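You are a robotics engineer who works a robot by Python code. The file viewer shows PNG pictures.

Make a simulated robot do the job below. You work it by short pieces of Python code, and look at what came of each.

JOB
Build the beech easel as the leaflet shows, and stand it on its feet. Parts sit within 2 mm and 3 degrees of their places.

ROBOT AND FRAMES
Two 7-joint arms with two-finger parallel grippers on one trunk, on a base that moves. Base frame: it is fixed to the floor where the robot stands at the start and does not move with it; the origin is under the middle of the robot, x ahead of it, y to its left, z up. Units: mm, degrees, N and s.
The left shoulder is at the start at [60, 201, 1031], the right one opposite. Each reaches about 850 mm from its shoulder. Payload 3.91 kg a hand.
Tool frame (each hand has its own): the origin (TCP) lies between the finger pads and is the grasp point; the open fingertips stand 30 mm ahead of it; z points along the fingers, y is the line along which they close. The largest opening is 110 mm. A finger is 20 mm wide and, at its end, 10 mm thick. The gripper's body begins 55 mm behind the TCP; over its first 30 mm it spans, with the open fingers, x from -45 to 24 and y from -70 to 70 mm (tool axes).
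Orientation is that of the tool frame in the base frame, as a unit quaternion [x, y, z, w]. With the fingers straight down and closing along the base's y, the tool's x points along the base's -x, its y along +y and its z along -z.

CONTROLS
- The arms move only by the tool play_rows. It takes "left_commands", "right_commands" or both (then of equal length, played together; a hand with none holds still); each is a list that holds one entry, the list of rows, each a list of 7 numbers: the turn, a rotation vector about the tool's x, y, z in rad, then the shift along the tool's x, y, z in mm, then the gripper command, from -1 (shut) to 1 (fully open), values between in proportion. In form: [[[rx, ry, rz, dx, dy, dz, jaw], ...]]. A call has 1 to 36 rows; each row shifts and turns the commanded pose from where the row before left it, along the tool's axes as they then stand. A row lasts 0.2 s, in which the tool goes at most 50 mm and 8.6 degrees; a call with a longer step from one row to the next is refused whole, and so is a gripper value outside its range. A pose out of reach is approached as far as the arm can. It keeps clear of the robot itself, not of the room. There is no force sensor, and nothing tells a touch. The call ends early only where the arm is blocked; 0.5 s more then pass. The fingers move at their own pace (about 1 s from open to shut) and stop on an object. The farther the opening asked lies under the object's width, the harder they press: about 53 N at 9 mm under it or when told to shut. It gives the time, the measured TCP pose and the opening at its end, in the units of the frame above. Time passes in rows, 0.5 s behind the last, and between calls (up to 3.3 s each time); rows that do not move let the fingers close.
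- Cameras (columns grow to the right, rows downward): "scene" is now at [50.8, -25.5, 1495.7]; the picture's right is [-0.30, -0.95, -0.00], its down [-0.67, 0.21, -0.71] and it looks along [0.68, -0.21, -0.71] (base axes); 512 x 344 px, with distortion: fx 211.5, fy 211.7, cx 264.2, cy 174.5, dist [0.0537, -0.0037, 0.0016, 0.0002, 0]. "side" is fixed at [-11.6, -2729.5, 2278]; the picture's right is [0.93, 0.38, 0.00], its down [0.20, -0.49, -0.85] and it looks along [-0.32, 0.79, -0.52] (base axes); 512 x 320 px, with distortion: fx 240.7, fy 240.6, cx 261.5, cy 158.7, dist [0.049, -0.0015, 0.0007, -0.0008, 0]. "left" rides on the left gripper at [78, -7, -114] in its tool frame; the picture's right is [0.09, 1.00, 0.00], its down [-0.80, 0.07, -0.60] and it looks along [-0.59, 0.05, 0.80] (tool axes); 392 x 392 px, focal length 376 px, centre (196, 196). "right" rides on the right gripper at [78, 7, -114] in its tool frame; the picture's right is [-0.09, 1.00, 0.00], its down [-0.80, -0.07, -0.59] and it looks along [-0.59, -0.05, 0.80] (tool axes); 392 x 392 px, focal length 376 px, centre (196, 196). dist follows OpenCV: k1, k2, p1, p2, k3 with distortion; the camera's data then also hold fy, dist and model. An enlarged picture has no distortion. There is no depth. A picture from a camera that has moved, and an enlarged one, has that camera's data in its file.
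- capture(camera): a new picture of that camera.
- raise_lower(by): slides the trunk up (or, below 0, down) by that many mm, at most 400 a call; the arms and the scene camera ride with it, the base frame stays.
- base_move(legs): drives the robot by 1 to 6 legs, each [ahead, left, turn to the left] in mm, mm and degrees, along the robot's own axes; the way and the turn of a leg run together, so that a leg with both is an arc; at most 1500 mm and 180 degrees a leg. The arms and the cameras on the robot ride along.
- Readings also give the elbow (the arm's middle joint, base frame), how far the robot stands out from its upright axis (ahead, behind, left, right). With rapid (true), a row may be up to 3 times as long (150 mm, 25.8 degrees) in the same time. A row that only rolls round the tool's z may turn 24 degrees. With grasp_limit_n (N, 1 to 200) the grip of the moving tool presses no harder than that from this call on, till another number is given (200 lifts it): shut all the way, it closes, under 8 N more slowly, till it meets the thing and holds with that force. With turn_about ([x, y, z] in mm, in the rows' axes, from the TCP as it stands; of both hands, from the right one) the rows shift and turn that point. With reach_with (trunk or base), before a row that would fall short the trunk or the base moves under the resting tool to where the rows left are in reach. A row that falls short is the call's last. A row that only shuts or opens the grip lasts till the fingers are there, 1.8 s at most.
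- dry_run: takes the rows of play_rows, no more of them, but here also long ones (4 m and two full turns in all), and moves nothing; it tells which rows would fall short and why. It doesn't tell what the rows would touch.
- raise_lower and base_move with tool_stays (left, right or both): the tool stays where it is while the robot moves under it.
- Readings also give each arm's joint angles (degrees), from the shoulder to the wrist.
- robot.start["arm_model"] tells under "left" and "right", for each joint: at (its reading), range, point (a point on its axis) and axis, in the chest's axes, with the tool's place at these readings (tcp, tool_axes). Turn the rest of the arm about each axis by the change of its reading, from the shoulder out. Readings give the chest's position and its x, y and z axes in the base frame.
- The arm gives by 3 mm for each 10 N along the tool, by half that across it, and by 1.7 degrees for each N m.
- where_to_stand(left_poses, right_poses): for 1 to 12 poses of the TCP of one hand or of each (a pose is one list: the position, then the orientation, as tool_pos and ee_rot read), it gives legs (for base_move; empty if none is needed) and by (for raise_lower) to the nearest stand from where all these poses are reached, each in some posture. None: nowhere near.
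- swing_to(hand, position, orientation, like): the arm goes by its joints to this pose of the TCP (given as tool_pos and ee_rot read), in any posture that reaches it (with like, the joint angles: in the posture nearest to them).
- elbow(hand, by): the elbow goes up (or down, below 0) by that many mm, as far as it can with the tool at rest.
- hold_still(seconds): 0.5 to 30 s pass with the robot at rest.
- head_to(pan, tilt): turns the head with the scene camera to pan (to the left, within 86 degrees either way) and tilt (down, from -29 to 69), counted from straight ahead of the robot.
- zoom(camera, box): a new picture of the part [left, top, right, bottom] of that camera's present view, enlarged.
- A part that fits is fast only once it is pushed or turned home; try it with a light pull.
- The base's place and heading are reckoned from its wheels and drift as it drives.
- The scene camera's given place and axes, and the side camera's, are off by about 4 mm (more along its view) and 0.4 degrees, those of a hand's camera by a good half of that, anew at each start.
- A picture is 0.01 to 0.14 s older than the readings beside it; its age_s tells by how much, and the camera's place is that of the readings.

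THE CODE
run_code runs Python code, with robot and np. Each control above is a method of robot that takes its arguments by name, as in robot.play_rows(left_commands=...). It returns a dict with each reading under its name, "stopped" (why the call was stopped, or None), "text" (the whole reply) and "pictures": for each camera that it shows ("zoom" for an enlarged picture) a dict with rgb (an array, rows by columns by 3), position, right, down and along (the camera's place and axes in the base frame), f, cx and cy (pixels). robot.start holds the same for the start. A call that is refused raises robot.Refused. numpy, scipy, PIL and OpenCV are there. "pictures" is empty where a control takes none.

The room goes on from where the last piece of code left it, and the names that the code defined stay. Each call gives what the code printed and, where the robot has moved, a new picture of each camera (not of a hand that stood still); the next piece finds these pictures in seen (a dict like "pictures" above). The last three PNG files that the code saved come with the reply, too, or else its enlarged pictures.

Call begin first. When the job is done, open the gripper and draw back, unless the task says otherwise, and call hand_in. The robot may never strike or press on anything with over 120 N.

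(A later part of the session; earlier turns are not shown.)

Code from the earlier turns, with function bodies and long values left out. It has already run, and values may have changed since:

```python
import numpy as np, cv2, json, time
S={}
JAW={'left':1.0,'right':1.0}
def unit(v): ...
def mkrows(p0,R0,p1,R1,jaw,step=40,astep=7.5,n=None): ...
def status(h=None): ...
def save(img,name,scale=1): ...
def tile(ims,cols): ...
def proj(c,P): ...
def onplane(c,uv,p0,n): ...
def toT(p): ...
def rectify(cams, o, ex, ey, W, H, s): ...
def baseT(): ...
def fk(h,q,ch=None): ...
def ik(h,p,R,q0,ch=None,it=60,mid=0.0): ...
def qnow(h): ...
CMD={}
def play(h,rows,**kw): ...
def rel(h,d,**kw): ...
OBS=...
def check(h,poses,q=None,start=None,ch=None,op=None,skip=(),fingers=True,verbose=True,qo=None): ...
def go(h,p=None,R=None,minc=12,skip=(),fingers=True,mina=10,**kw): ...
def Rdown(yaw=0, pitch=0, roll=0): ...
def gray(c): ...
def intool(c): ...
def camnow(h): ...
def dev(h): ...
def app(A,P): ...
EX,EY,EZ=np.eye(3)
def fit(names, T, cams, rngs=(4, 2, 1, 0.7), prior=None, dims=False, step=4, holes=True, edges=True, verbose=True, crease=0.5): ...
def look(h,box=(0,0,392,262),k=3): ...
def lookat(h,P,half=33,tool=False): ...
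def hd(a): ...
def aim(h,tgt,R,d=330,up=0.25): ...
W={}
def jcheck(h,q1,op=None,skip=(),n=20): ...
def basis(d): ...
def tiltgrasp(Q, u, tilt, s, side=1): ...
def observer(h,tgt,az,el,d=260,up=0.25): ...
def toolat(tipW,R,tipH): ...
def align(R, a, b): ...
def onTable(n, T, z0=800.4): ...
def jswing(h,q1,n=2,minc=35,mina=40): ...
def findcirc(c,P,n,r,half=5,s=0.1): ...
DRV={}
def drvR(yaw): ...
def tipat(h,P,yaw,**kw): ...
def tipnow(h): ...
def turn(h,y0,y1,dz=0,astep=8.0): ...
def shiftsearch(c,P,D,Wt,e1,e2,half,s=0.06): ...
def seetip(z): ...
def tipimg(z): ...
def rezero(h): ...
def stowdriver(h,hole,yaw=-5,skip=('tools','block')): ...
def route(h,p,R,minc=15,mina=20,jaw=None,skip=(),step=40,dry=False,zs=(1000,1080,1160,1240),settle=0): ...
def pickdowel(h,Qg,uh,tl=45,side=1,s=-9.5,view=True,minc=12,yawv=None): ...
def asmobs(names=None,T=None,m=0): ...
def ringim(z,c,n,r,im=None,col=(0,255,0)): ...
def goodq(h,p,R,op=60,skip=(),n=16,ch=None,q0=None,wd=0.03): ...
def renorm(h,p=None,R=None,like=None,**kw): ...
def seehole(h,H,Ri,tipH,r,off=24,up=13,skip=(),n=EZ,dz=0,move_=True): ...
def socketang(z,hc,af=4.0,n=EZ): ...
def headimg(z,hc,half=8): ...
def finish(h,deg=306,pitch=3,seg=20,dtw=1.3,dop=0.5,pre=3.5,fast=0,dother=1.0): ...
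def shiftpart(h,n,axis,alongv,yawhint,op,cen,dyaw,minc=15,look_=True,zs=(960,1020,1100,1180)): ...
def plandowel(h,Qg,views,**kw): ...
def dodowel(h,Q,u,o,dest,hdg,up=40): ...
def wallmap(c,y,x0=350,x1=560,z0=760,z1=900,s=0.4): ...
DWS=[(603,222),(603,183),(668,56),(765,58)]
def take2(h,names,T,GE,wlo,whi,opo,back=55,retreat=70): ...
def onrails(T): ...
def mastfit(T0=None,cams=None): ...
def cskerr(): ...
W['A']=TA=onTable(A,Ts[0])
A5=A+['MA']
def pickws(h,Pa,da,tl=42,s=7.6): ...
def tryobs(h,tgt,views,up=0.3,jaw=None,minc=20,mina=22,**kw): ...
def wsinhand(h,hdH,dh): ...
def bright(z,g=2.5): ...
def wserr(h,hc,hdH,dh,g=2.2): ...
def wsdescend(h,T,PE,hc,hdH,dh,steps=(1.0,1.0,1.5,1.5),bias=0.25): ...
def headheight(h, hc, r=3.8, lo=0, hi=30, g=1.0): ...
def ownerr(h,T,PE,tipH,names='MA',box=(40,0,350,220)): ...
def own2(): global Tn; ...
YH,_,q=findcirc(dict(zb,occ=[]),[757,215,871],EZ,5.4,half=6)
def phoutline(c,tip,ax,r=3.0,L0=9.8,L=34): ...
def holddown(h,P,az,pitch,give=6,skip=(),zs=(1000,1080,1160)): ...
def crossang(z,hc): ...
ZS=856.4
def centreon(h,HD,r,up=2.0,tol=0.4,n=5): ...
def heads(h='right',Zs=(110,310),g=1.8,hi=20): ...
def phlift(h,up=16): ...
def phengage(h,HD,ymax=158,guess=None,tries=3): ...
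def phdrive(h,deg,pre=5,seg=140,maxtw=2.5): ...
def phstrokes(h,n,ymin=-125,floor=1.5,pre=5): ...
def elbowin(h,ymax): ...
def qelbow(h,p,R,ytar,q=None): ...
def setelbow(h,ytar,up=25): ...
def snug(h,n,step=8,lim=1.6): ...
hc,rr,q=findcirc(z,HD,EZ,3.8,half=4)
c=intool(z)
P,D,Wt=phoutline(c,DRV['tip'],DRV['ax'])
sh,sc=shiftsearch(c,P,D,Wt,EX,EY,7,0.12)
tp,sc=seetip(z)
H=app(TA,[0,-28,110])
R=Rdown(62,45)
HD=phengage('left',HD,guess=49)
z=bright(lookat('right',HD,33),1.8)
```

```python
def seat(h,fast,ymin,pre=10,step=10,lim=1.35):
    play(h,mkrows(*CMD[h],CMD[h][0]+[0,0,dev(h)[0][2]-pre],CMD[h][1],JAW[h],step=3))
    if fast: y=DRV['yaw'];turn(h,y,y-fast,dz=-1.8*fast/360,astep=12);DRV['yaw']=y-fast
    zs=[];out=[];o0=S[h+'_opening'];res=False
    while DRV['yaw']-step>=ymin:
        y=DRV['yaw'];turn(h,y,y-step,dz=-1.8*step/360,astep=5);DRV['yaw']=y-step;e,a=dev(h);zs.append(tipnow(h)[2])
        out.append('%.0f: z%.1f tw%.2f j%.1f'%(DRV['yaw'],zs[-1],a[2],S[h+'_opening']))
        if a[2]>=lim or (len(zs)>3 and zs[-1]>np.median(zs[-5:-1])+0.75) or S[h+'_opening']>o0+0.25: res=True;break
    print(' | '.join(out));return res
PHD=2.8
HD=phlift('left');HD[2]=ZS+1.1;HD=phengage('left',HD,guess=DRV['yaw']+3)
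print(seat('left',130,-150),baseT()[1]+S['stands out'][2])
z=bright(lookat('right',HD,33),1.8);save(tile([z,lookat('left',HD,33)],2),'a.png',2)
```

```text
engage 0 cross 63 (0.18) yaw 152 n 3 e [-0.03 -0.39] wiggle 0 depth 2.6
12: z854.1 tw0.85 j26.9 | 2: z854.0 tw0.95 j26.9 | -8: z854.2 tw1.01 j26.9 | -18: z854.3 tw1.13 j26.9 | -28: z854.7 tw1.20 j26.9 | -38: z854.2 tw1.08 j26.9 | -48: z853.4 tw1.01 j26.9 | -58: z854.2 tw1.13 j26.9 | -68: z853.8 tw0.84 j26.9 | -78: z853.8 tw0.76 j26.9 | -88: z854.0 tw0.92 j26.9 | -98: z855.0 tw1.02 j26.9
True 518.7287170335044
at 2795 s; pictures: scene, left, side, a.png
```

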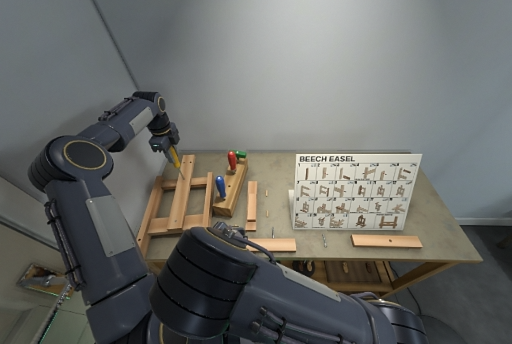

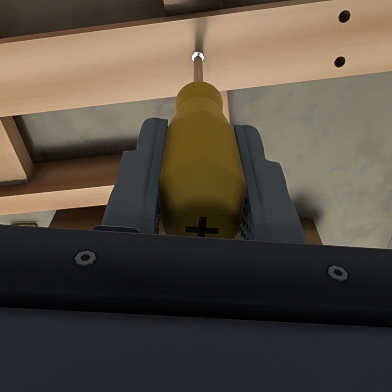

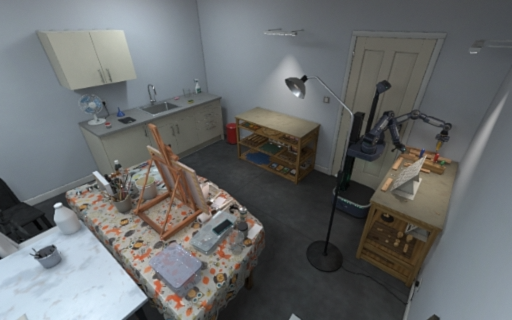

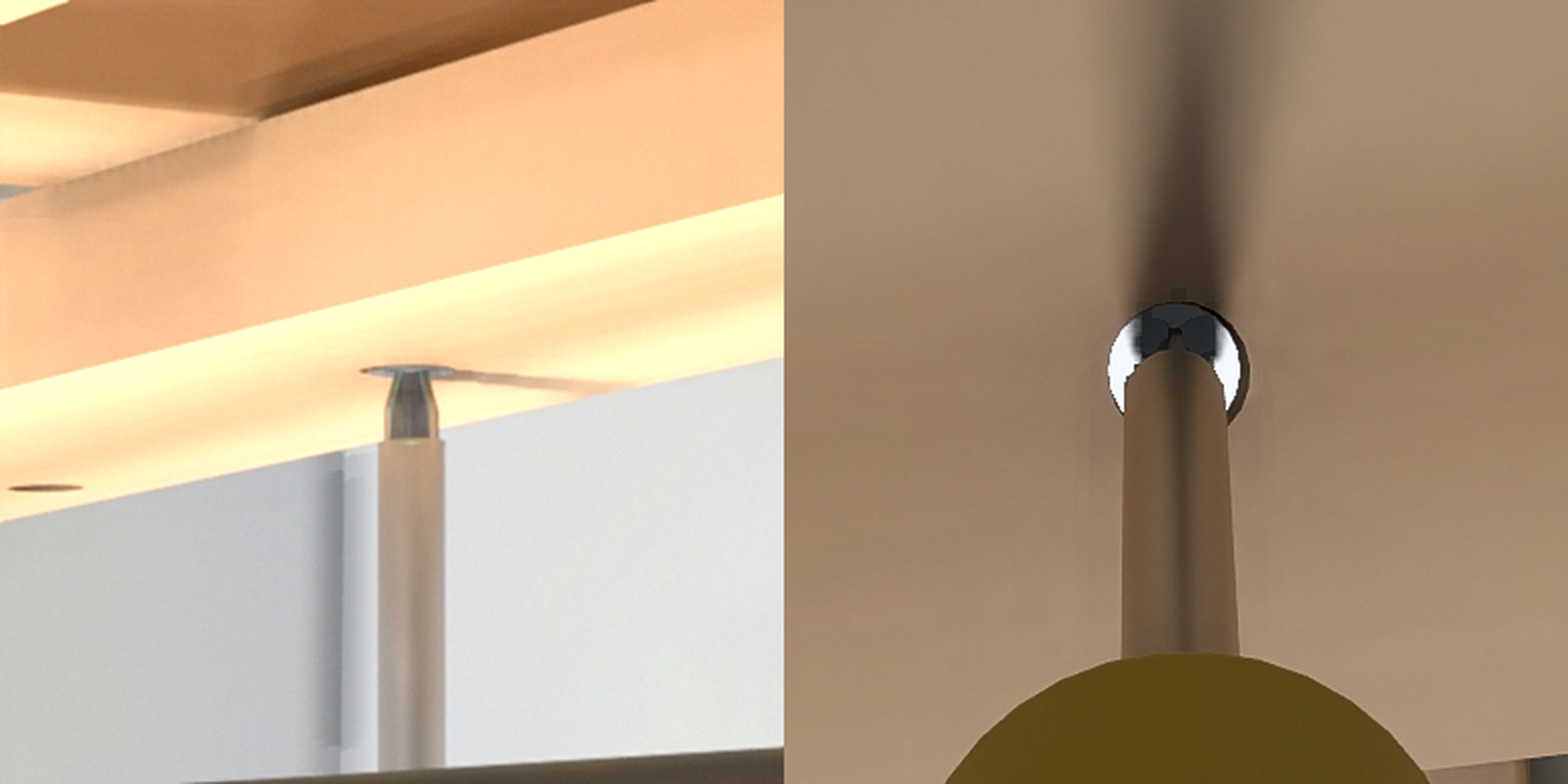

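```python
def shaftrow():
    z=lookat('right',[HD[0],HD[1],ZS],33);g=gray(z);uv=proj(z,[HD[0],HD[1],ZS+6.4])
    return g
g0=shaftrow();v0=220;u0=205
def prof(g):
    p_=g[v0-12:v0+12,u0-9:u0+9].mean(1);d_=np.diff(p_);i=d_.argmax();w_=np.clip(d_[max(0,i-2):i+3],0,None);return (np.arange(max(0,i-2),max(0,i-2)+len(w_))*w_).sum()/w_.sum()/5.4
r0=prof(g0);o0=S['left_opening']
for i in range(7):
    y=DRV['yaw'];turn('left',y,y-8,dz=-0.04,astep=4);DRV['yaw']=y-8;e,a=dev('left');dr=prof(shaftrow())-r0
    print('yaw %.0f rise %.2f twist %.2f open %.1f J7 %.0f'%(DRV['yaw'],dr,a[2],S['left_opening'],qnow('left')[6]))
    if a[2]>1.4 or dr>0.2 or S['left_opening']>o0+0.2: break
z=bright(lookat('right',HD,33),1.8);save(tile([z,lookat('left',HD,33)],2),'a.png',2)
```

```text
yaw -106 rise -0.07 twist 0.99 open 26.9 J7 -103
yaw -114 rise -0.25 twist 0.95 open 26.9 J7 -111
yaw -122 rise -0.28 twist 0.91 open 26.9 J7 -118
yaw -130 rise -0.18 twist 0.96 open 26.9 J7 -126
yaw -138 rise -0.33 twist 1.23 open 26.9 J7 -134
yaw -146 rise -0.23 twist 1.04 open 26.9 J7 -142
yaw -154 rise -0.18 twist 1.12 open 26.9 J7 -150
at 2800 s; pictures: scene, left, side, a.png
```

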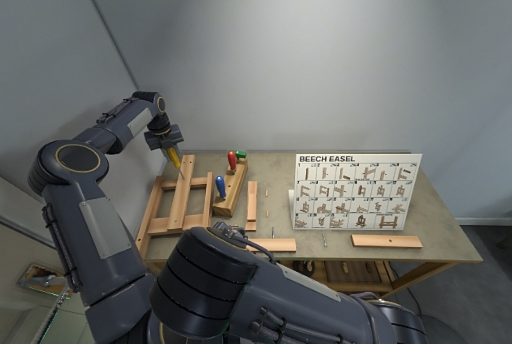

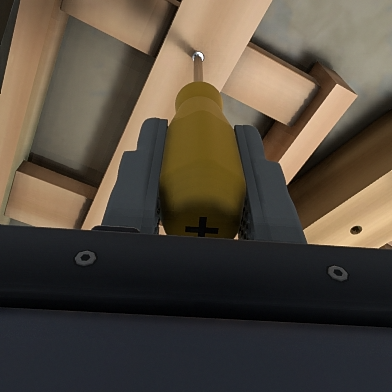

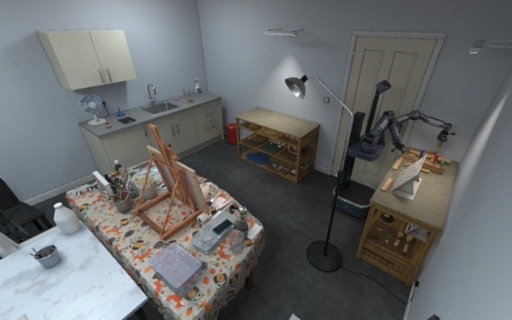

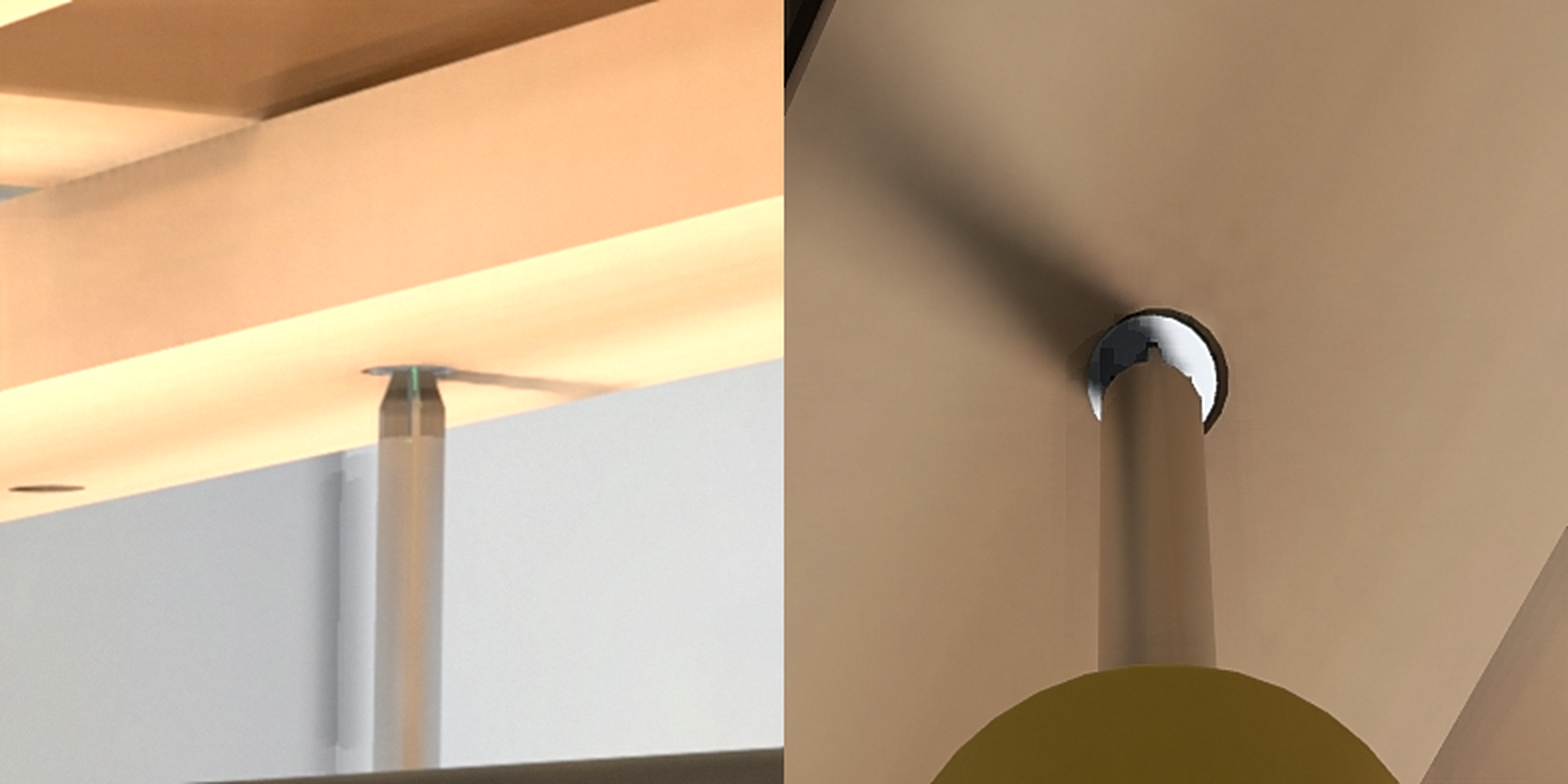

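```python
HD=phlift('left');HD[2]=ZS-0.2;HD=phengage('left',HD,ymax=40,guess=DRV['yaw']+3)
play('left',mkrows(*CMD['left'],CMD['left'][0]+[0,0,dev('left')[0][2]-12],CMD['left'][1],JAW['left'],step=3)+[[0,0,0,0,0,0,-1]]*2)
r0=prof(shaftrow());o0=S['left_opening'];y0=DRV['yaw'];print('twist0',dev('left')[1][2])
for i in range(12):
    y=DRV['yaw'];turn('left',y,y-7,dz=-0.04,astep=3.5);DRV['yaw']=y-7;e,a=dev('left');dr=prof(shaftrow())-r0
    print('turn %.0f rise %.2f twist %.2f open %.1f'%(y0-DRV['yaw'],dr,a[2],S['left_opening']))
    if a[2]>1.5 or dr>0.25 or S['left_opening']>o0+0.2: break
z=bright(lookat('right',HD,33),1.8);save(tile([z,lookat('left',HD,33)],2),'a.png',2)
```

```text
engage 0 cross 31 (0.20) yaw 30 n 1 e [-0.36  0.05] wiggle 0 depth 3.8
twist0 -0.11540480775359215
turn 7 rise 2.33 twist 0.93 open 26.8
at 2809 s; pictures: scene, left, side, a.png
```

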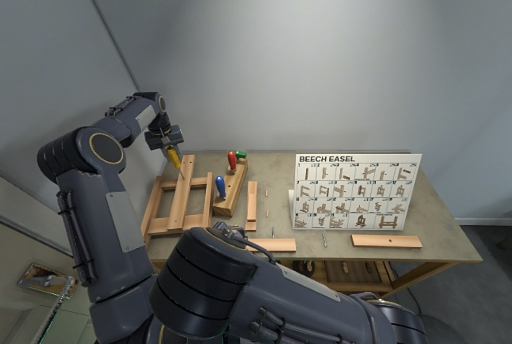

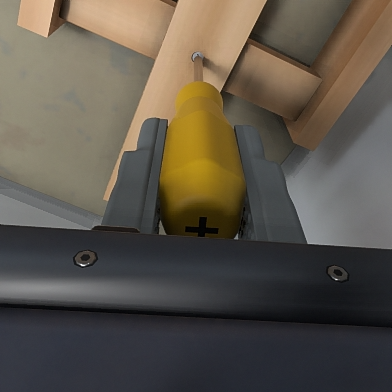

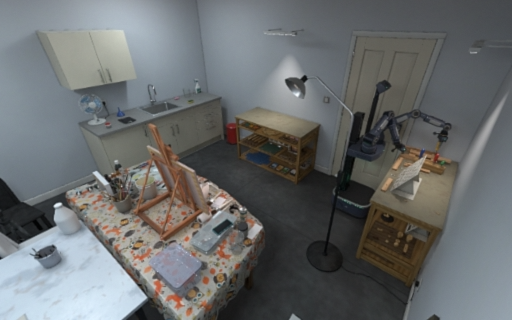

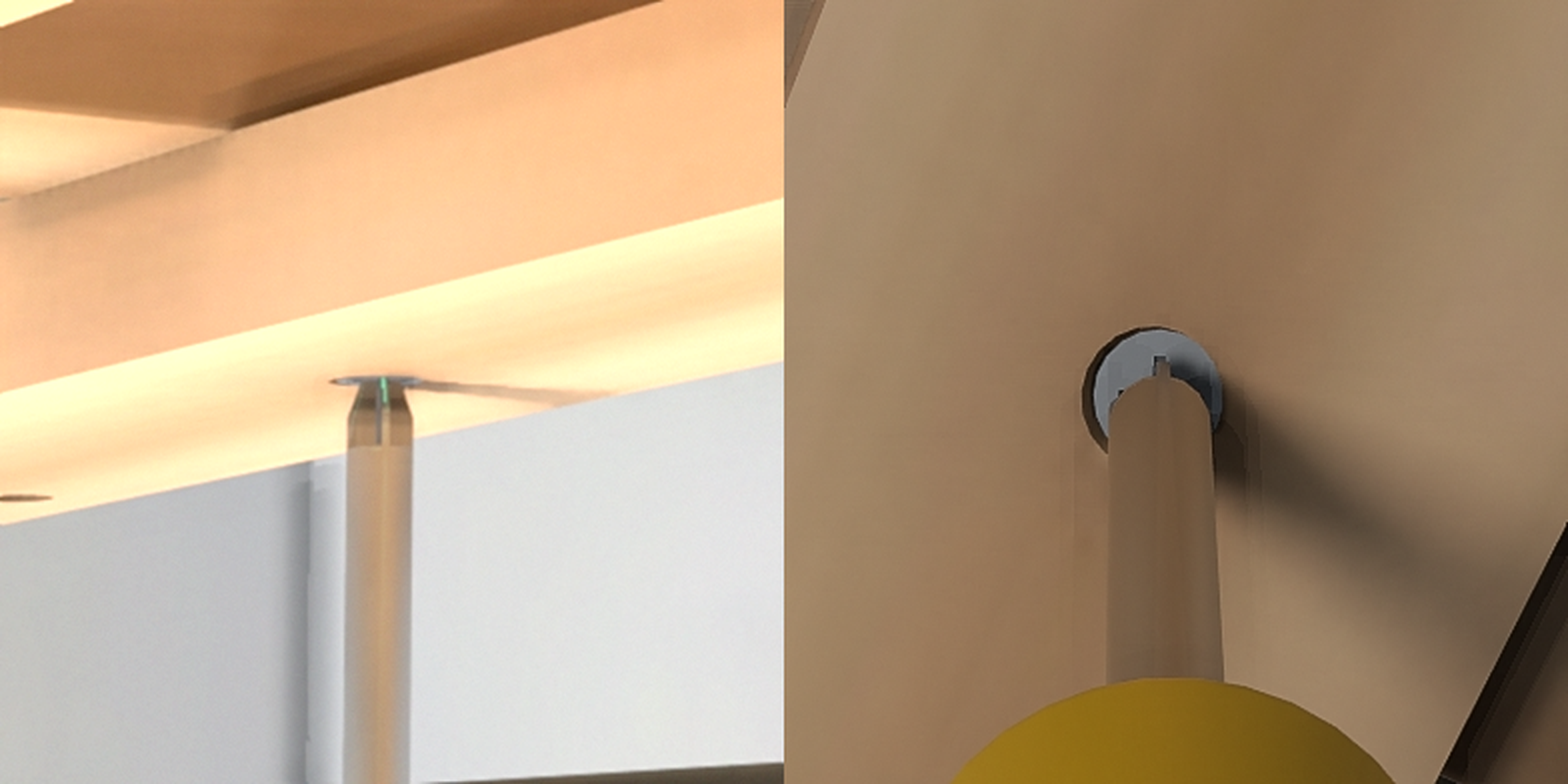

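```python
u0=189;v0=223
def prof(g):
    p_=cv2.GaussianBlur(g,(0,0),1)[v0-9:v0+9,np.r_[u0-12:u0-4,u0+5:u0+13]].mean(1);d_=np.diff(p_);i=d_.argmax();w_=np.clip(d_[max(0,i-2):i+3],0,None);return (np.arange(max(0,i-2),max(0,i-2)+len(w_))*w_).sum()/w_.sum()/5.4
r0=prof(shaftrow());print(r0)
for i in range(11):
    y=DRV['yaw'];turn('left',y,y-7,dz=-0.04,astep=3.5);DRV['yaw']=y-7;e,a=dev('left');dr=prof(shaftrow())-r0
    print('turn %.0f rise %.2f twist %.2f open %.1f'%(y0-DRV['yaw'],dr,a[2],S['left_opening']))
    if a[2]>1.5 or dr>0.3 or S['left_opening']>o0+0.2: break
z=bright(lookat('right',HD,33),1.8);save(tile([z,lookat('left',HD,33)],2),'a.png',2)
```

```text
1.3479881597721426
turn 14 rise -0.74 twist 1.18 open 26.8
turn 21 rise -0.27 twist 1.83 open 26.8
at 2811 s; pictures: scene, left, side, a.png
```

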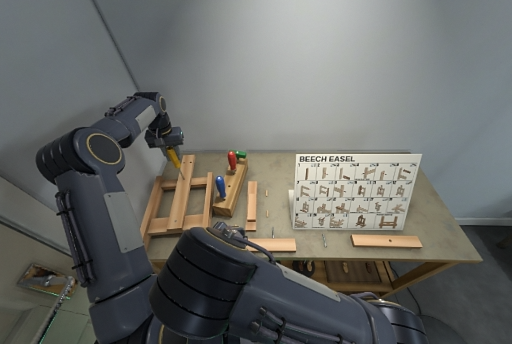

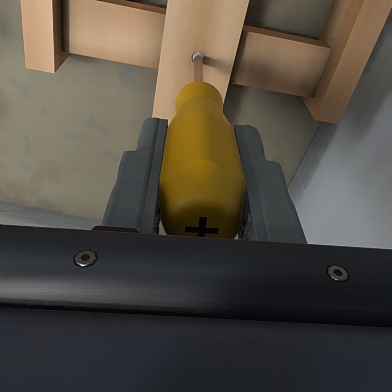

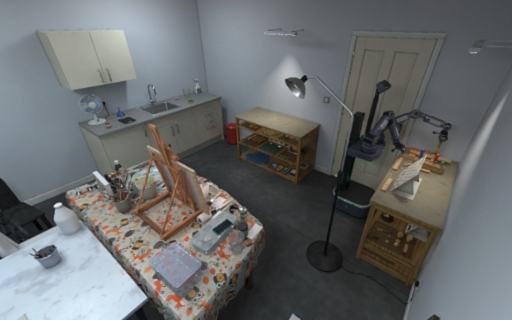

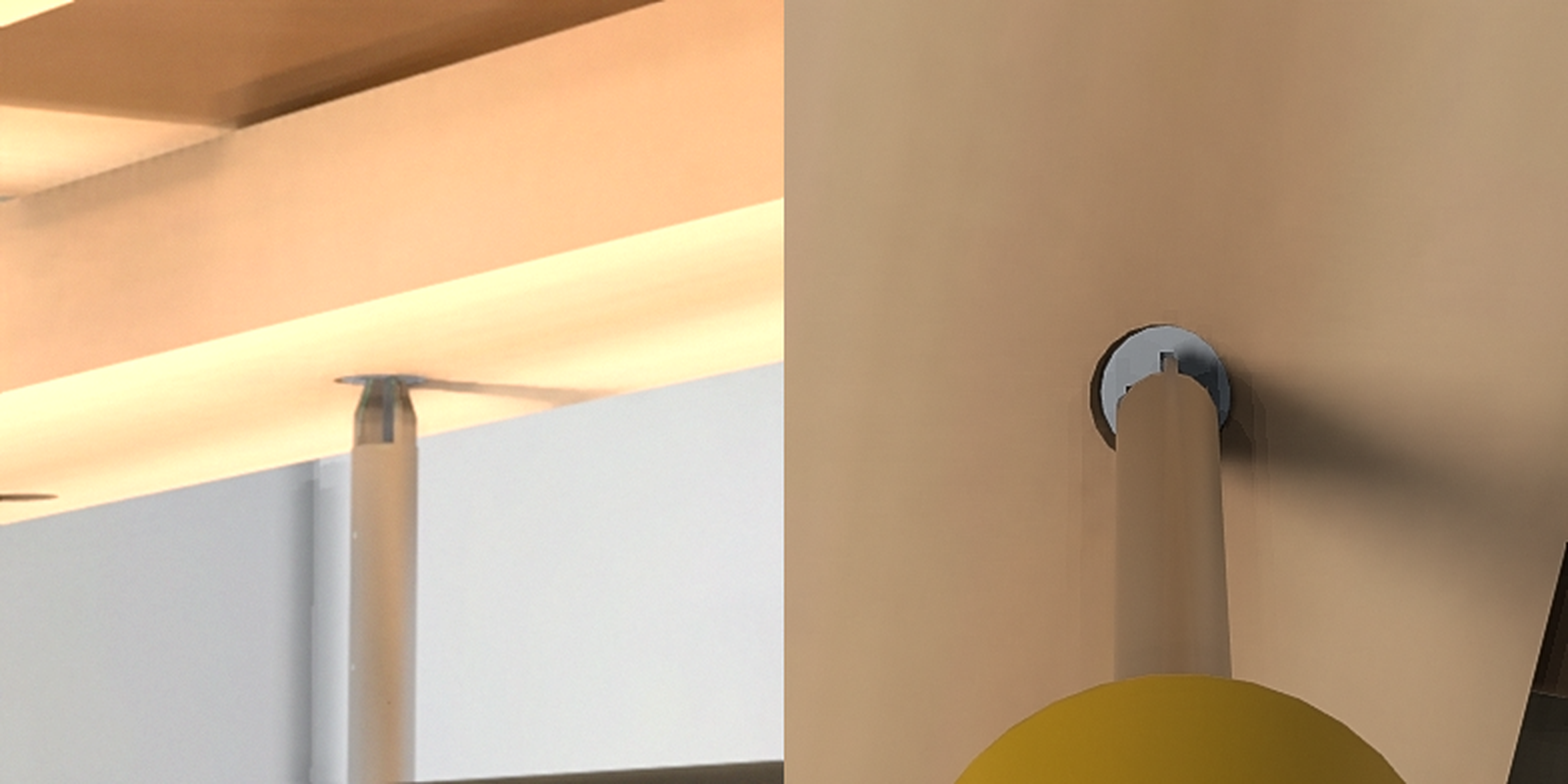

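```python
turn('left',DRV['yaw'],DRV['yaw']+3);DRV['yaw']+=3
phlift('left',up=22)
HD=app(TA,[0,-28+0.3,110])+[0.5,0.5,0]
go('left',HD+[0,0,22]-drvR(30)@DRV['tip'],drvR(30),skip=('s310','s110'),minc=8,quiet=True);DRV['yaw']=30;tipat('left',HD+[0,0,17],30,step=8);print(toT(S['left_elbow']))
HD=phengage('left',HD,ymax=60,guess=38)
play('left',mkrows(*CMD['left'],CMD['left'][0]+[0,0,dev('left')[0][2]-12],CMD['left'][1],JAW['left'],step=3)+[[0,0,0,0,0,0,-1]]*2)
o0=S['left_opening'];y0=DRV['yaw'];z0=tipnow('left')[2];print('twist0',dev('left')[1][2])
for i in range(7):
    y=DRV['yaw'];turn('left',y,y-5,dz=-0.02,astep=2.5);DRV['yaw']=y-5;e,a=dev('left')
    print('turn %.0f rise %.2f twist %.2f open %.1f'%(y0-DRV['yaw'],tipnow('left')[2]-z0,a[2],S['left_opening']))
    if a[2]>1.5 or S['left_opening']>o0+0.2: break
save(lookat('left',HD,33)['rgb'],'a.png',2)
```

```text
[ 347.12  398.66 1409.  ]
   engage 0 cross 38 (0.24) yaw 38 n 4 e [-0.18 -0.32] wiggle 0 depth 3.1
twist0 0.09371595432120512
turn 5 rise 0.27 twist 1.14 open 26.8
turn 10 rise 0.25 twist 2.33 open 26.8
at 2824 s; pictures: scene, left, side, a.png
```

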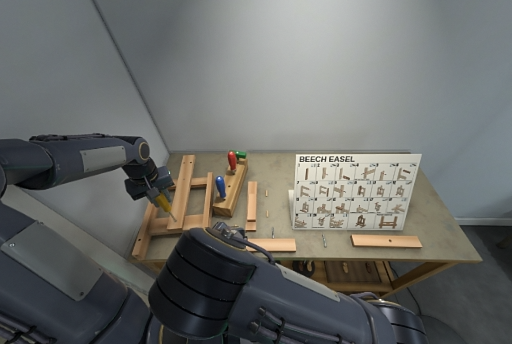

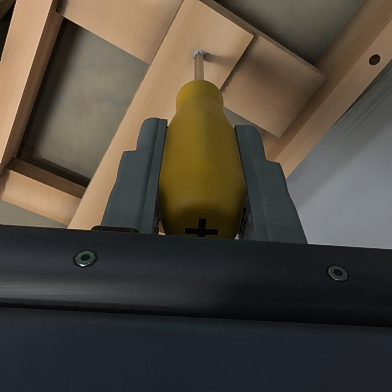

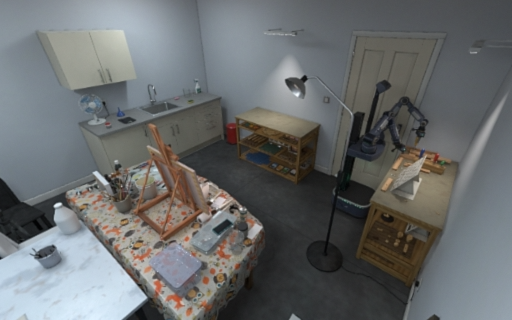

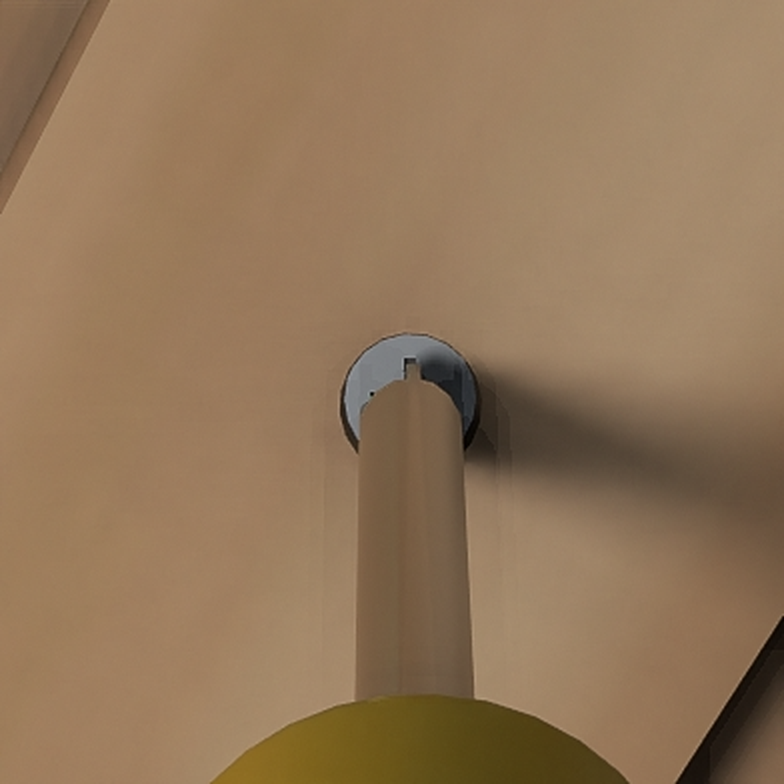

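```python
turn('left',DRV['yaw'],DRV['yaw']+6);DRV['yaw']+=6
phlift('left',up=30)
rel('right',[-1,-1,8],step=4,quiet=True);rel('right',[-15,-30,70],quiet=True)
route('right',[540,-250,1180],Rdown(10,10),minc=25,jaw=60);print(qnow('right'))
for k in ('s110','s310'): OBS.pop(k,None)
go('left',[640,380,1175],drvR(-12),quiet=True)
go('left',[756,215,1175],drvR(-12),quiet=True,skip=('tools',),settle=1);rezero('left')
z=lookat('left',DRV['tip'],33,tool=True);tp,sc=seetip(z);print(tp,sc);DRV.update(tip=tp,ax=unit(tp))
stowdriver('left',YH,yaw=-12)
```

```text
[  89.5   33.9  117.8  105.3  129.8  -92.8 -160.8]
[  1.98   0.42 159.04] 0.3114950171718296
block hole [756.26 215.6  871.  ] 1.0 [ -1.48  -4.46 -12.36]
(array([ 0.03, -0.18, -0.34]), array([ 0.67, -0.31,  0.27]))
bottom 12.0 1.7842827287897762 [757.18 215.04 806.25]
left opening 51.8
at 2851 s; pictures: scene, right, left, side, 4334_zoom.png, 4336_zoom.png
```

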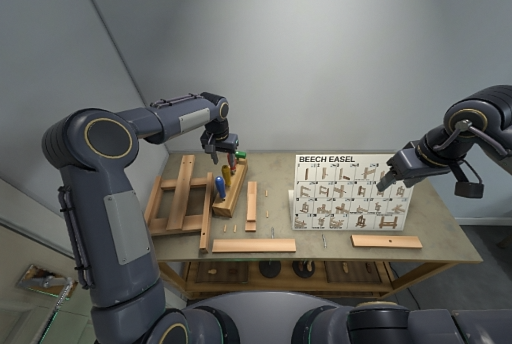

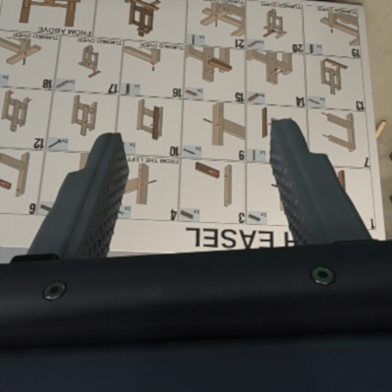

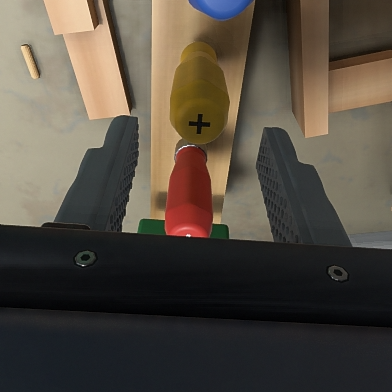

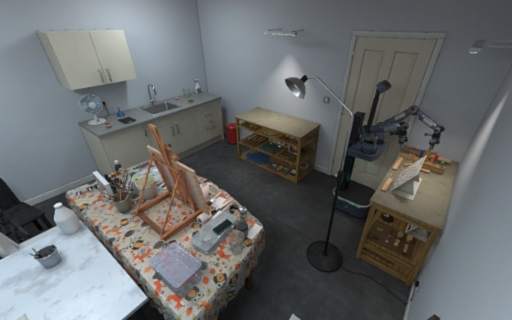

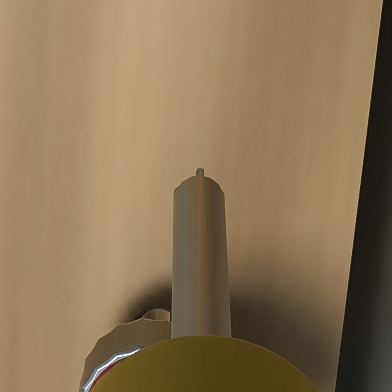

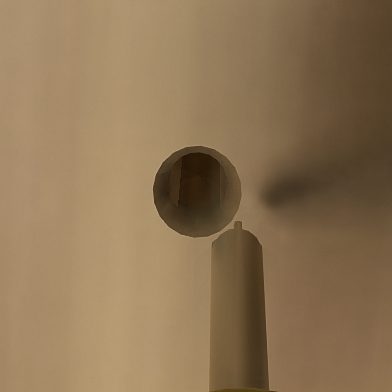

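```python
rel('left',[0,0,40],quiet=True)
renorm('right',[560,-250,1200],Rdown(0,10))
def peek(h,H,az,el,d=190,n=EZ,r=3.9,up=0.38):
    pp,RR=observer(h,H,az,el,d,up);route(h,pp,RR,minc=12,settle=2,jaw=70,zs=(1100,1160));rezero(h)
    z=lookat(h,H,33);hc,rr,q=findcirc(dict(z,occ=[]),H,n,r,half=5);print('rim',hc-H,rr,q,'cam dir',unit(hc-z['position']))
    return z,hc
def depthim(z,hc,n=EZ,ds=(13,17,21),r=3.9,g=6):
    F=basis(n);s=0.03;k=200;o=hc-(F[:,0]+F[:,1])*k*s
    im=rectify([z],o,F[:,0],F[:,1],2*k,2*k,s).astype(float);im=(255*np.clip(im/255*g,0,1)**0.7).astype(np.uint8);im2=im.copy()
    t=np.linspace(0,2*np.pi,40,endpoint=False)
    for d_,col in zip(ds,[(0,255,0),(0,255,255),(255,0,0)]):
        for P in hc-n*d_+r*(np.outer(np.cos(t),F[:,0])+np.outer(np.sin(t),F[:,1])):
            Q=onplane(z,proj(z,P),hc,n)-o;cv2.circle(im2,(int(Q@F[:,0]/s),int(Q@F[:,1]/s)),1,col,-1)
    return tile([im,im2],2)
z,hc=peek('left',app(TA,[110,-28,50]),0,78);save(depthim(z,hc,g=3),'a.png',1.5)
```

```text
jswing (132.2122752524995, 'leaf:f') arm 253 zmin 1180
swing right err [-1.11 -0.02 -0.13] [ 0.03 -0.09 -0.02] J [  84.3   19.2   99.5  104.    83.4  -37.9 -110.3] elbow [ 250.94 -346.58 1380.7 ]
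swing right err [-0.65 -0.58 -0.64] [ 0.25  0.05 -0.27] J [ 78.7   4.1  80.3 102.3  39.9  16.9 -62.6] elbow [ 245.19 -267.39 1426.6 ]
swing right err [-0.14 -0.49 -0.66] [ 0.18 -0.04 -0.11] J [ 68.2  -9.4  57.3 100.1 -10.   71.3 -10.1] elbow [ 219.18 -198.14 1450.2 ]
rim [-0.07  2.38  0.  ] 3.9004518204882426 1.0 cam dir [ 0.21  0.04 -0.98]
at 2865 s; pictures: scene, right, left, side, a.png
```

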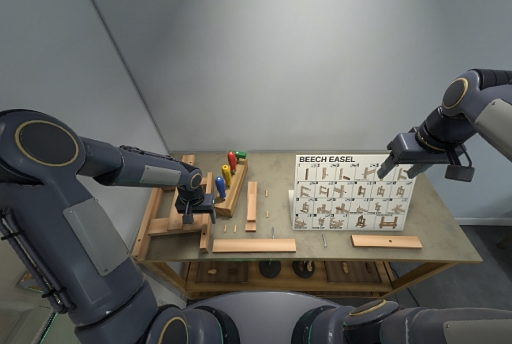

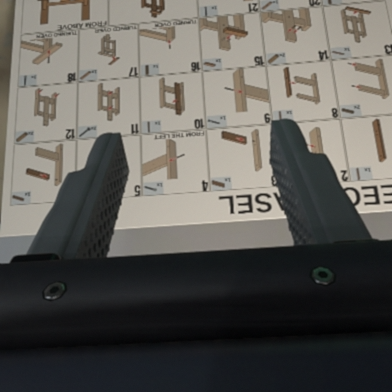

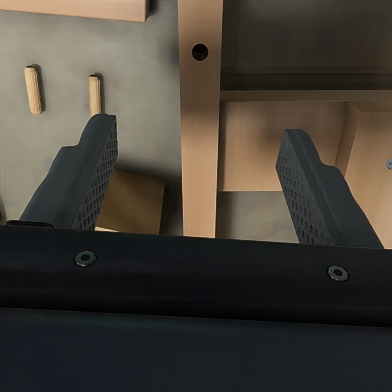

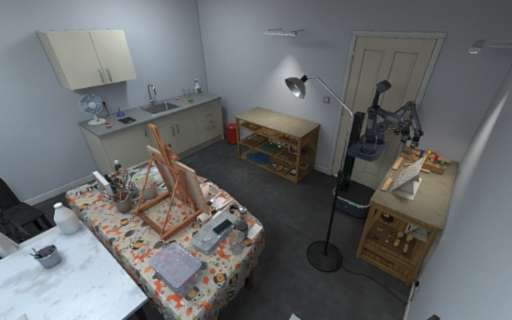

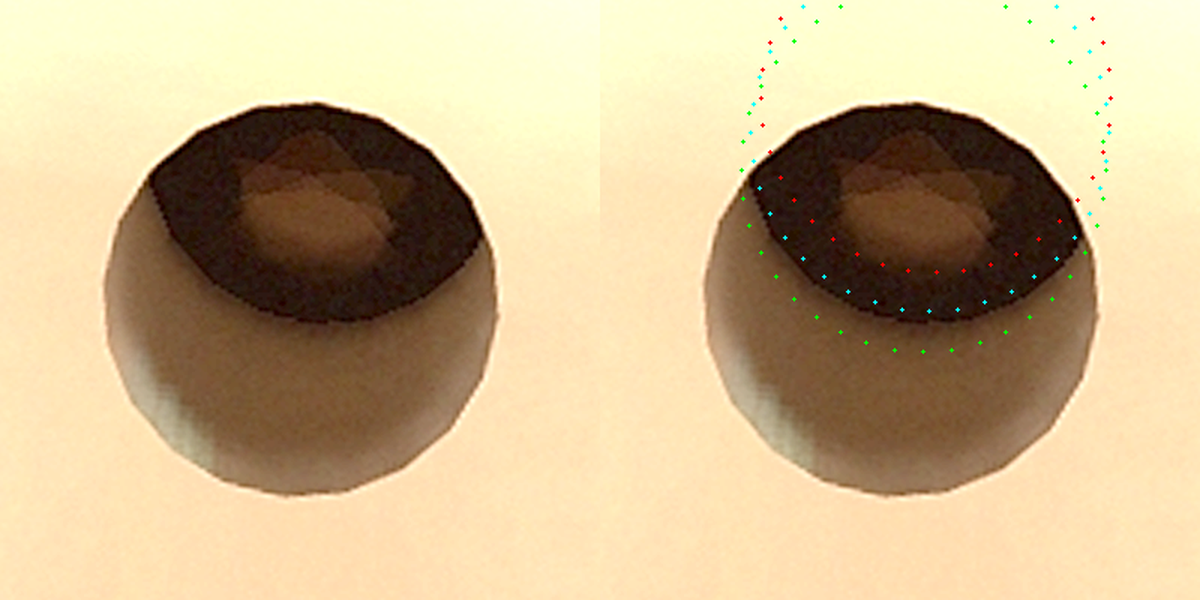

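```python
print(DWS)
for Q in ([603,183],[603,222],[668,56],[765,58]):
    for h in ('left','right'):
        for u,tl_,side in ((EX,35,1),(EX,45,1),(-EX,35,1)):
            p,R=tiltgrasp(np.r_[Q,804.4],u,tl_,-11 if tl_==35 else -9.5,side);o=goodq(h,p,R,op=24,skip=('table',))
            if o and o[0][2][0]>5: print(Q,h,u[0],tl_,round(o[0][0]),o[0][1].round(),'%.0f %s'%o[0][2])
for tl_ in (35,45):
  t=np.radians(tl_);dh0=np.array([-np.cos(t),0,np.sin(t)]);tip0=np.array([10,0,30.])+dh0*25+np.array([-1,0,-1])*2.8
  for X in (110,-110):
    for yaw in (-130,-110,-90,-60):
        Ri=align(Rdown(yaw,tl_-90),dh0,-EZ);p=toolat(app(TA,[X,-28,50])-[0,0,7],Ri,tip0)[0]
        o=goodq('left',p,Ri,op=20,skip=('a_UL','a_UR'))
        if o: print(tl_,X,yaw,round(o[0][0]),o[0][1].round(),'%.0f %s'%o[0][2])
```

```text
[(603, 222), (603, 183), (668, 56), (765, 58)]
[603, 183] left 1.0 35 31 [  -3.   62.    7.  131. -148.   54.  150.] 20 LE:f
[603, 183] left 1.0 45 25 [  2.  70.  10. 133.  23. -73. -28.] 16 LE:f
[603, 183] right 1.0 35 24 [ -26.   79.   25.  103. -114.   62.  134.] 20 LE:f
[603, 183] right 1.0 45 14 [-23.  86.  30. 105.  53. -77. -41.] 16 LE:f
[603, 222] left 1.0 35 22 [  5.  59.   6. 133.  25. -53. -32.] 6 a_UR:42
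[603, 222] right 1.0 35 13 [ -34.   81.   22.   96. -107.   58.  132.] 6 a_UR:42
[668, 56] left 1.0 35 33 [ -26.   68.    3.  108. -121.   40.  141.] 20 FL:f
[668, 56] left 1.0 45 27 [-14.  75.  17. 111.  44. -63. -37.] 18 FL:f
[668, 56] left -1.0 35 23 [ -10.   91.   17.   37.  -23.   94. -150.] 19 FL:f
[668, 56] right 1.0 35 41 [   3.   74.   31.  111. -130.   62.  121.] 20 FL:f
[668, 56] right 1.0 45 34 [ 12.  84.  38. 115.  33. -79. -59.] 18 FL:f
[765, 58] left 1.0 35 32 [ -24.   71.   -3.   90. -108.   28.  121.] 18 FL:f
[765, 58] left 1.0 45 28 [ -23.   73.   -0.   95. -130.   40.  141.] 10 CL:42
[765, 58] right 1.0 35 40 [   3.   75.   30.   93. -121.   51.  105.] 18 FL:f
[765, 58] right 1.0 45 31 [   4.   78.   30.   97. -139.   59.  117.] 10 CL:42
35 110 -130 35 [ -29.   66.   -4.  132. -103.   70.    6.] 41 a_LR:f
35 110 -110 45 [-26.  65.  -1. 120. -83.  73.  -2.] 36 a_LR:f
35 110 -90 46 [-17.  66.   6. 108. -70.  82.  -4.] 30 a_LR:f
35 110 -60 32 [-11.  68.   4.  91. -50.  89.  -4.] 7 tools:14
35 -110 -130 28 [  16.   50.  -19.  140. -159.   73.    4.] 29 a_LR:f
35 -110 -110 42 [   1.   52.  -21.  132. -126.   62.    5.] 25 a_LR:f
35 -110 -90 53 [  1.  53. -15. 121. -97.  62.  -6.] 23 a_LR:f
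35 -110 -60 53 [  5.  55. -12. 100. -66.  72. -17.] 24 a_MA:48
45 110 -130 38 [ -25.   57.   -4.  134. -105.   61.   -2.] 42 LE:f
45 110 -110 50 [-21.  58.   2. 123. -84.  66.  -6.] 39 a_LR:f
45 110 -90 51 [-15.  59.   7. 112. -70.  74.  -7.] 33 a_LR:f
45 110 -60 40 [ -7.  62.   9.  97. -53.  82.  -3.] 5 tools:14
45 -110 -130 32 [  19.   39.  -16.  139. -157.   54.   -5.] 32 a_LR:f
45 -110 -110 44 [   8.   42.  -16.  132. -125.   52.   -6.] 27 a_LR:f
45 -110 -90 54 [  5.  45. -14. 122. -96.  53. -14.] 24 a_LR:f
45 -110 -60 54 [ 12.  48.  -6. 104. -68.  66. -20.] 25 a_LR:f
at 2865 s; pictures: none, as the robot has not moved
```

```python
cl=look('left',k=2)
TA=W['A']=onTable(A5,fit(A5,TA,[cl],rngs=(4,2,1,.7),prior=[3,3,.4,.05,.05,.5]));asmobs(A5,TA)
rel('left',[0,0,40],quiet=True)
tipH,dh=pickdowel('left',(603,183),EX,tl=35,s=-11);print(tipH,dh,qnow('left'))
```

```text
fit ['UL', 'LR', 'TR', 'UR', 'MA'] d [ 0.05  2.08  0.01 -0.02  0.01 -0.1 ] sd [0.12 0.15 0.27 0.05 0.05 0.06] n 172 med 0.12 inl 0.88 
fitrev d [ 0.2  -0.13  0.01 -0.    0.22] sd [0.1  0.03 0.26 0.1  0.18] n 120 med 0.03 inl 1.00
dowel [600.38 184.1  804.41] -0.38473358062411867
[0.18 0.72 0.4 ] [-69.9  84.  -59.7 135.4 -30.6 -40.4  79.2]
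touch: travel 3 give 2.15 z-plan 0.30
xy err [ 0.3  -0.22  0.57]
left opening 6.5
left opening 6.5
opening 6.5 centre [-0.46  0.   32.97] dir [-0.82  0.    0.57]
[-12.74   0.    41.57] [-0.82  0.    0.57] [-71.2  81.5 -61.6 136.4 -33.5 -39.6  80.3]
at 2879 s; pictures: scene, left, side, a.png
```

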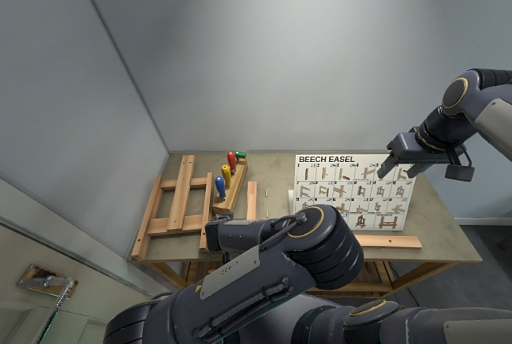

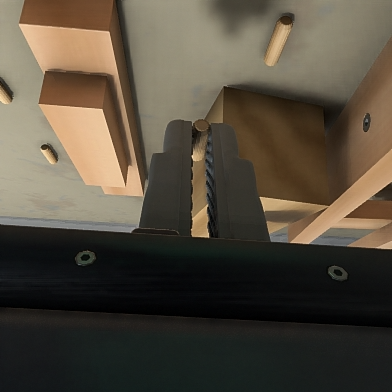

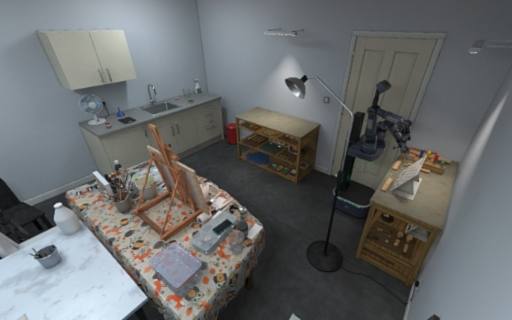

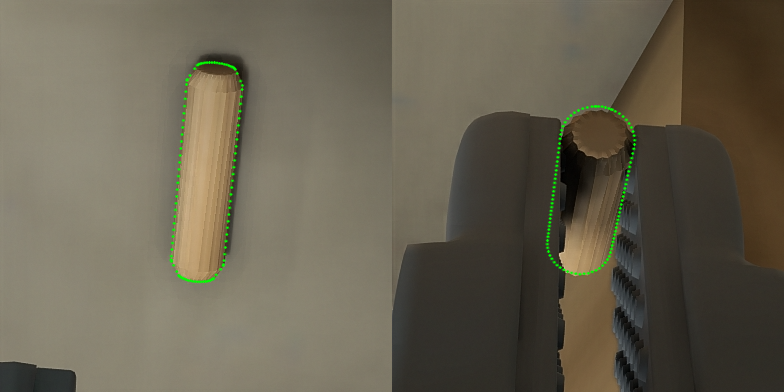

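```python
def lifthome(h,p,R,ytar=None):
    route(h,p,R,minc=15,zs=(1000,1080));print(qnow(h),toT(S[h+'_elbow']).round())
    if ytar is not None and abs(toT(S[h+'_elbow'])[1]-ytar)>50:
        q=qelbow(h,*CMD[h],ytar);w,aa,zm=jcheck(h,q);print(q.round(),w,aa)
        if w[0]>35 and aa>40: setelbow(h,ytar,up=0)
lifthome('left',[570,280,1090],Rdown(-20,-10),370)
H=app(TA,[-110,-28,50]);Ri=align(Rdown(-80,-55),dh,-EZ);bk=-unit([Ri[0,2],Ri[1,2],0]);p=toolat(H+EZ*60+bk*38,Ri,tipH)[0]
path,q=route('left',p,Ri,minc=20,zs=(1100,),dry=True);print(q.round(),fk('left',q)[2][3].round())
check('left',[(toolat(H-EZ*7,Ri,tipH)[0],Ri)],q=q,start=(p,Ri),skip=('a_UL',),op=20);
```

```text
[ -66.1   54.7  -92.8  104.8 -149.9  -77.3  128.9] [ 352.   99. 1388.]
[ -64.   42.  -81.  104. -163.  -73.  141.] (120.94932660673712, 'tools:f') 191.04291798199407
   elbow set [ 359.   97. 1379.]
[ -50.   90.  -81.  117. -161.  -32.   85.] [ 456.   26. 1209.]
chk [543. 478. 884.] ikerr 0.0 clear 22 a_LR:f arm 170 [ -40.   95.  -75.  114. -157.  -22.   87.]
at 2884 s; pictures: scene, left, side
```

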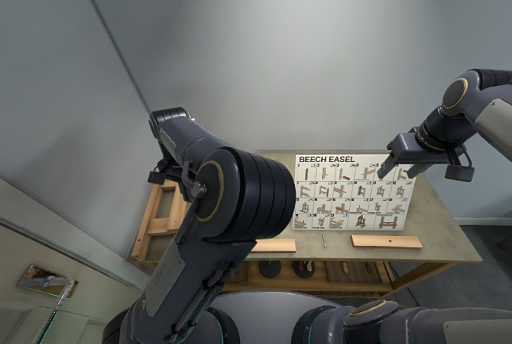

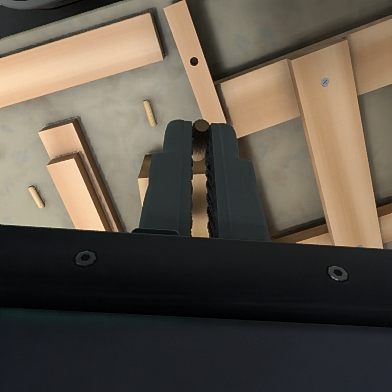

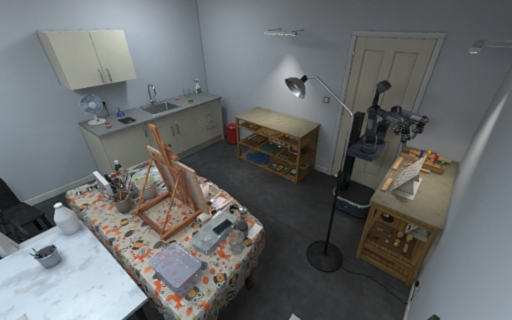

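```python
rel('left',[0,0,80],quiet=True)
renorm('left',[560,330,1120],Ri,like=[-15,30,-10,118,-60,75,-30])
route('left',p,Ri,minc=20,zs=(1100,),settle=1);rezero('left');print(qnow('left'),baseT()[1]+S['stands out'][2])
hc,z=seehole('left',H,Ri,tipH,3.9,off=38,up=13);save(ringim(z,hc,EZ,3.9),'a.png',1.5)
```

```text
jswing (71.97389994848649, 'tools:f') arm 186 zmin 1095
swing left err [ 1.05  0.21 -0.33] [0.31 0.21 0.1 ] J [ -54.9   45.4  -71.5   99.2 -119.9  -29.6   72.5] elbow [ 376.57  163.87 1406.7 ]
Traceback (most recent call last):
  File "code318", line 2, in <module>
    renorm('left',[560,330,1120],Ri,like=[-15,30,-10,118,-60,75,-30])
    ~~~~~~^^^^^^^^^^^^^^^^^^^^^^^^^^^^^^^^^^^^^^^^^^^^^^^^^^^^^^^^^^^
Refused: it found no way there; nothing moved
at 2887 s; pictures: scene, left, side
```

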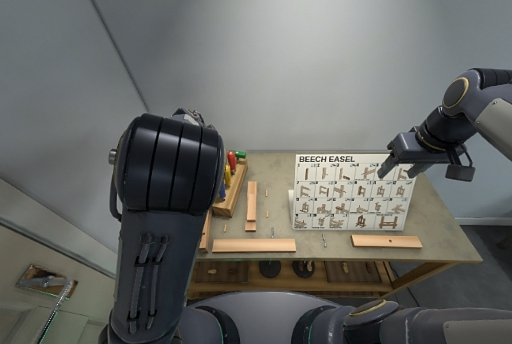

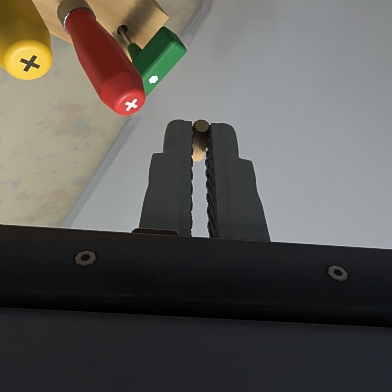

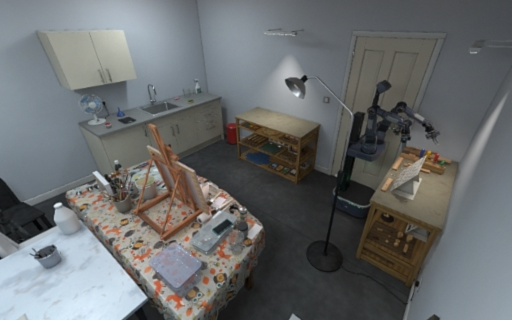

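```python
status('left');q1=ik('left',np.array([560,330,1120.]),Ri,[-15,30,-10,118,-60,75,-30])[0];print(q1.round())
q0=qnow('left')
for t in np.linspace(0,1,7): print(fk('left',q0+(q1-q0)*t)[0].round(),end='')
jswing('left',q1,n=4)
```

```text
left [ 769.63  248.51 1102.9 ] x [-0.34  0.87 -0.35] z [ 0.64 -0.06 -0.77] open 6.5 J [-54.9, 45.4, -71.5, 99.2, -119.9, -29.6, 72.5]
[-27.  28.  -6. 108. -56.  97. -35.]
[ 770.  249. 1104.][ 799.  261. 1108.][ 799.  287. 1108.][ 770.  315. 1103.][ 714.  335. 1096.][ 640.  339. 1098.][ 560.  330. 1120.]jswing (74.77595008381293, 'tools:f') arm 259 zmin 1095
swing left err [ 1.26 -0.63  0.52] [ 0.26 -0.03  0.07] J [ -49.3   42.1  -57.5  101.3 -110.5    0.7   53.3] elbow [ 388.07  194.63 1410.9 ]
Traceback (most recent call last):
  File "code319", line 4, in <module>
    jswing('left',q1,n=4)
    ~~~~~~^^^^^^^^^^^^^^^
Refused: it found no way there; nothing moved
at 2888 s; pictures: scene, left, side
```

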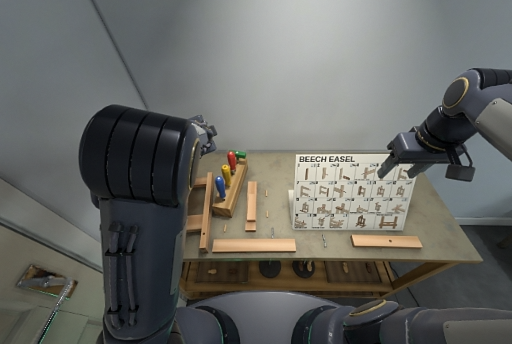

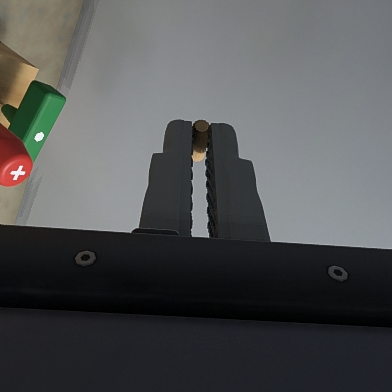

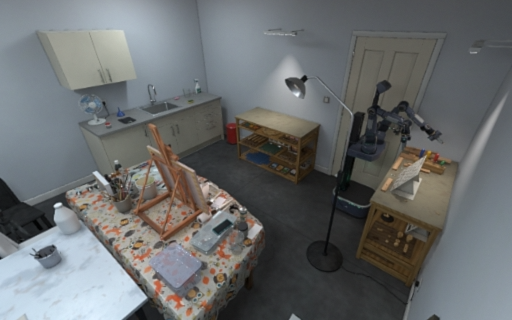

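```python
q0=qnow('left')
for t in (0.2,0.4,0.7,1.0):
    pp,RR=fk('left',q0+(q1-q0)*t)[:2];go('left',pp+[0,0,25],RR,quiet=True,minc=30);print(qnow('left'))
rezero('left')
path,q=route('left',p,Ri,minc=20,zs=(1100,),dry=True);print(q.round(),fk('left',q)[2][3].round())
```

```text
[ -60.8   57.9  -80.3  101.5 -108.2   -7.2   61. ]
[ -63.4   79.   -97.9  102.5 -116.9  -23.2   77.9]
[ -65.2   91.2 -109.1  104.4 -137.2  -47.8   81.8]
[ -68.2   98.  -116.7  106.9 -152.   -73.9   58. ]
[ -51.  108.  -93.  117. -129.  -43.   59.] [ 441.   -2. 1107.]
at 2893 s; pictures: scene, left, side
```

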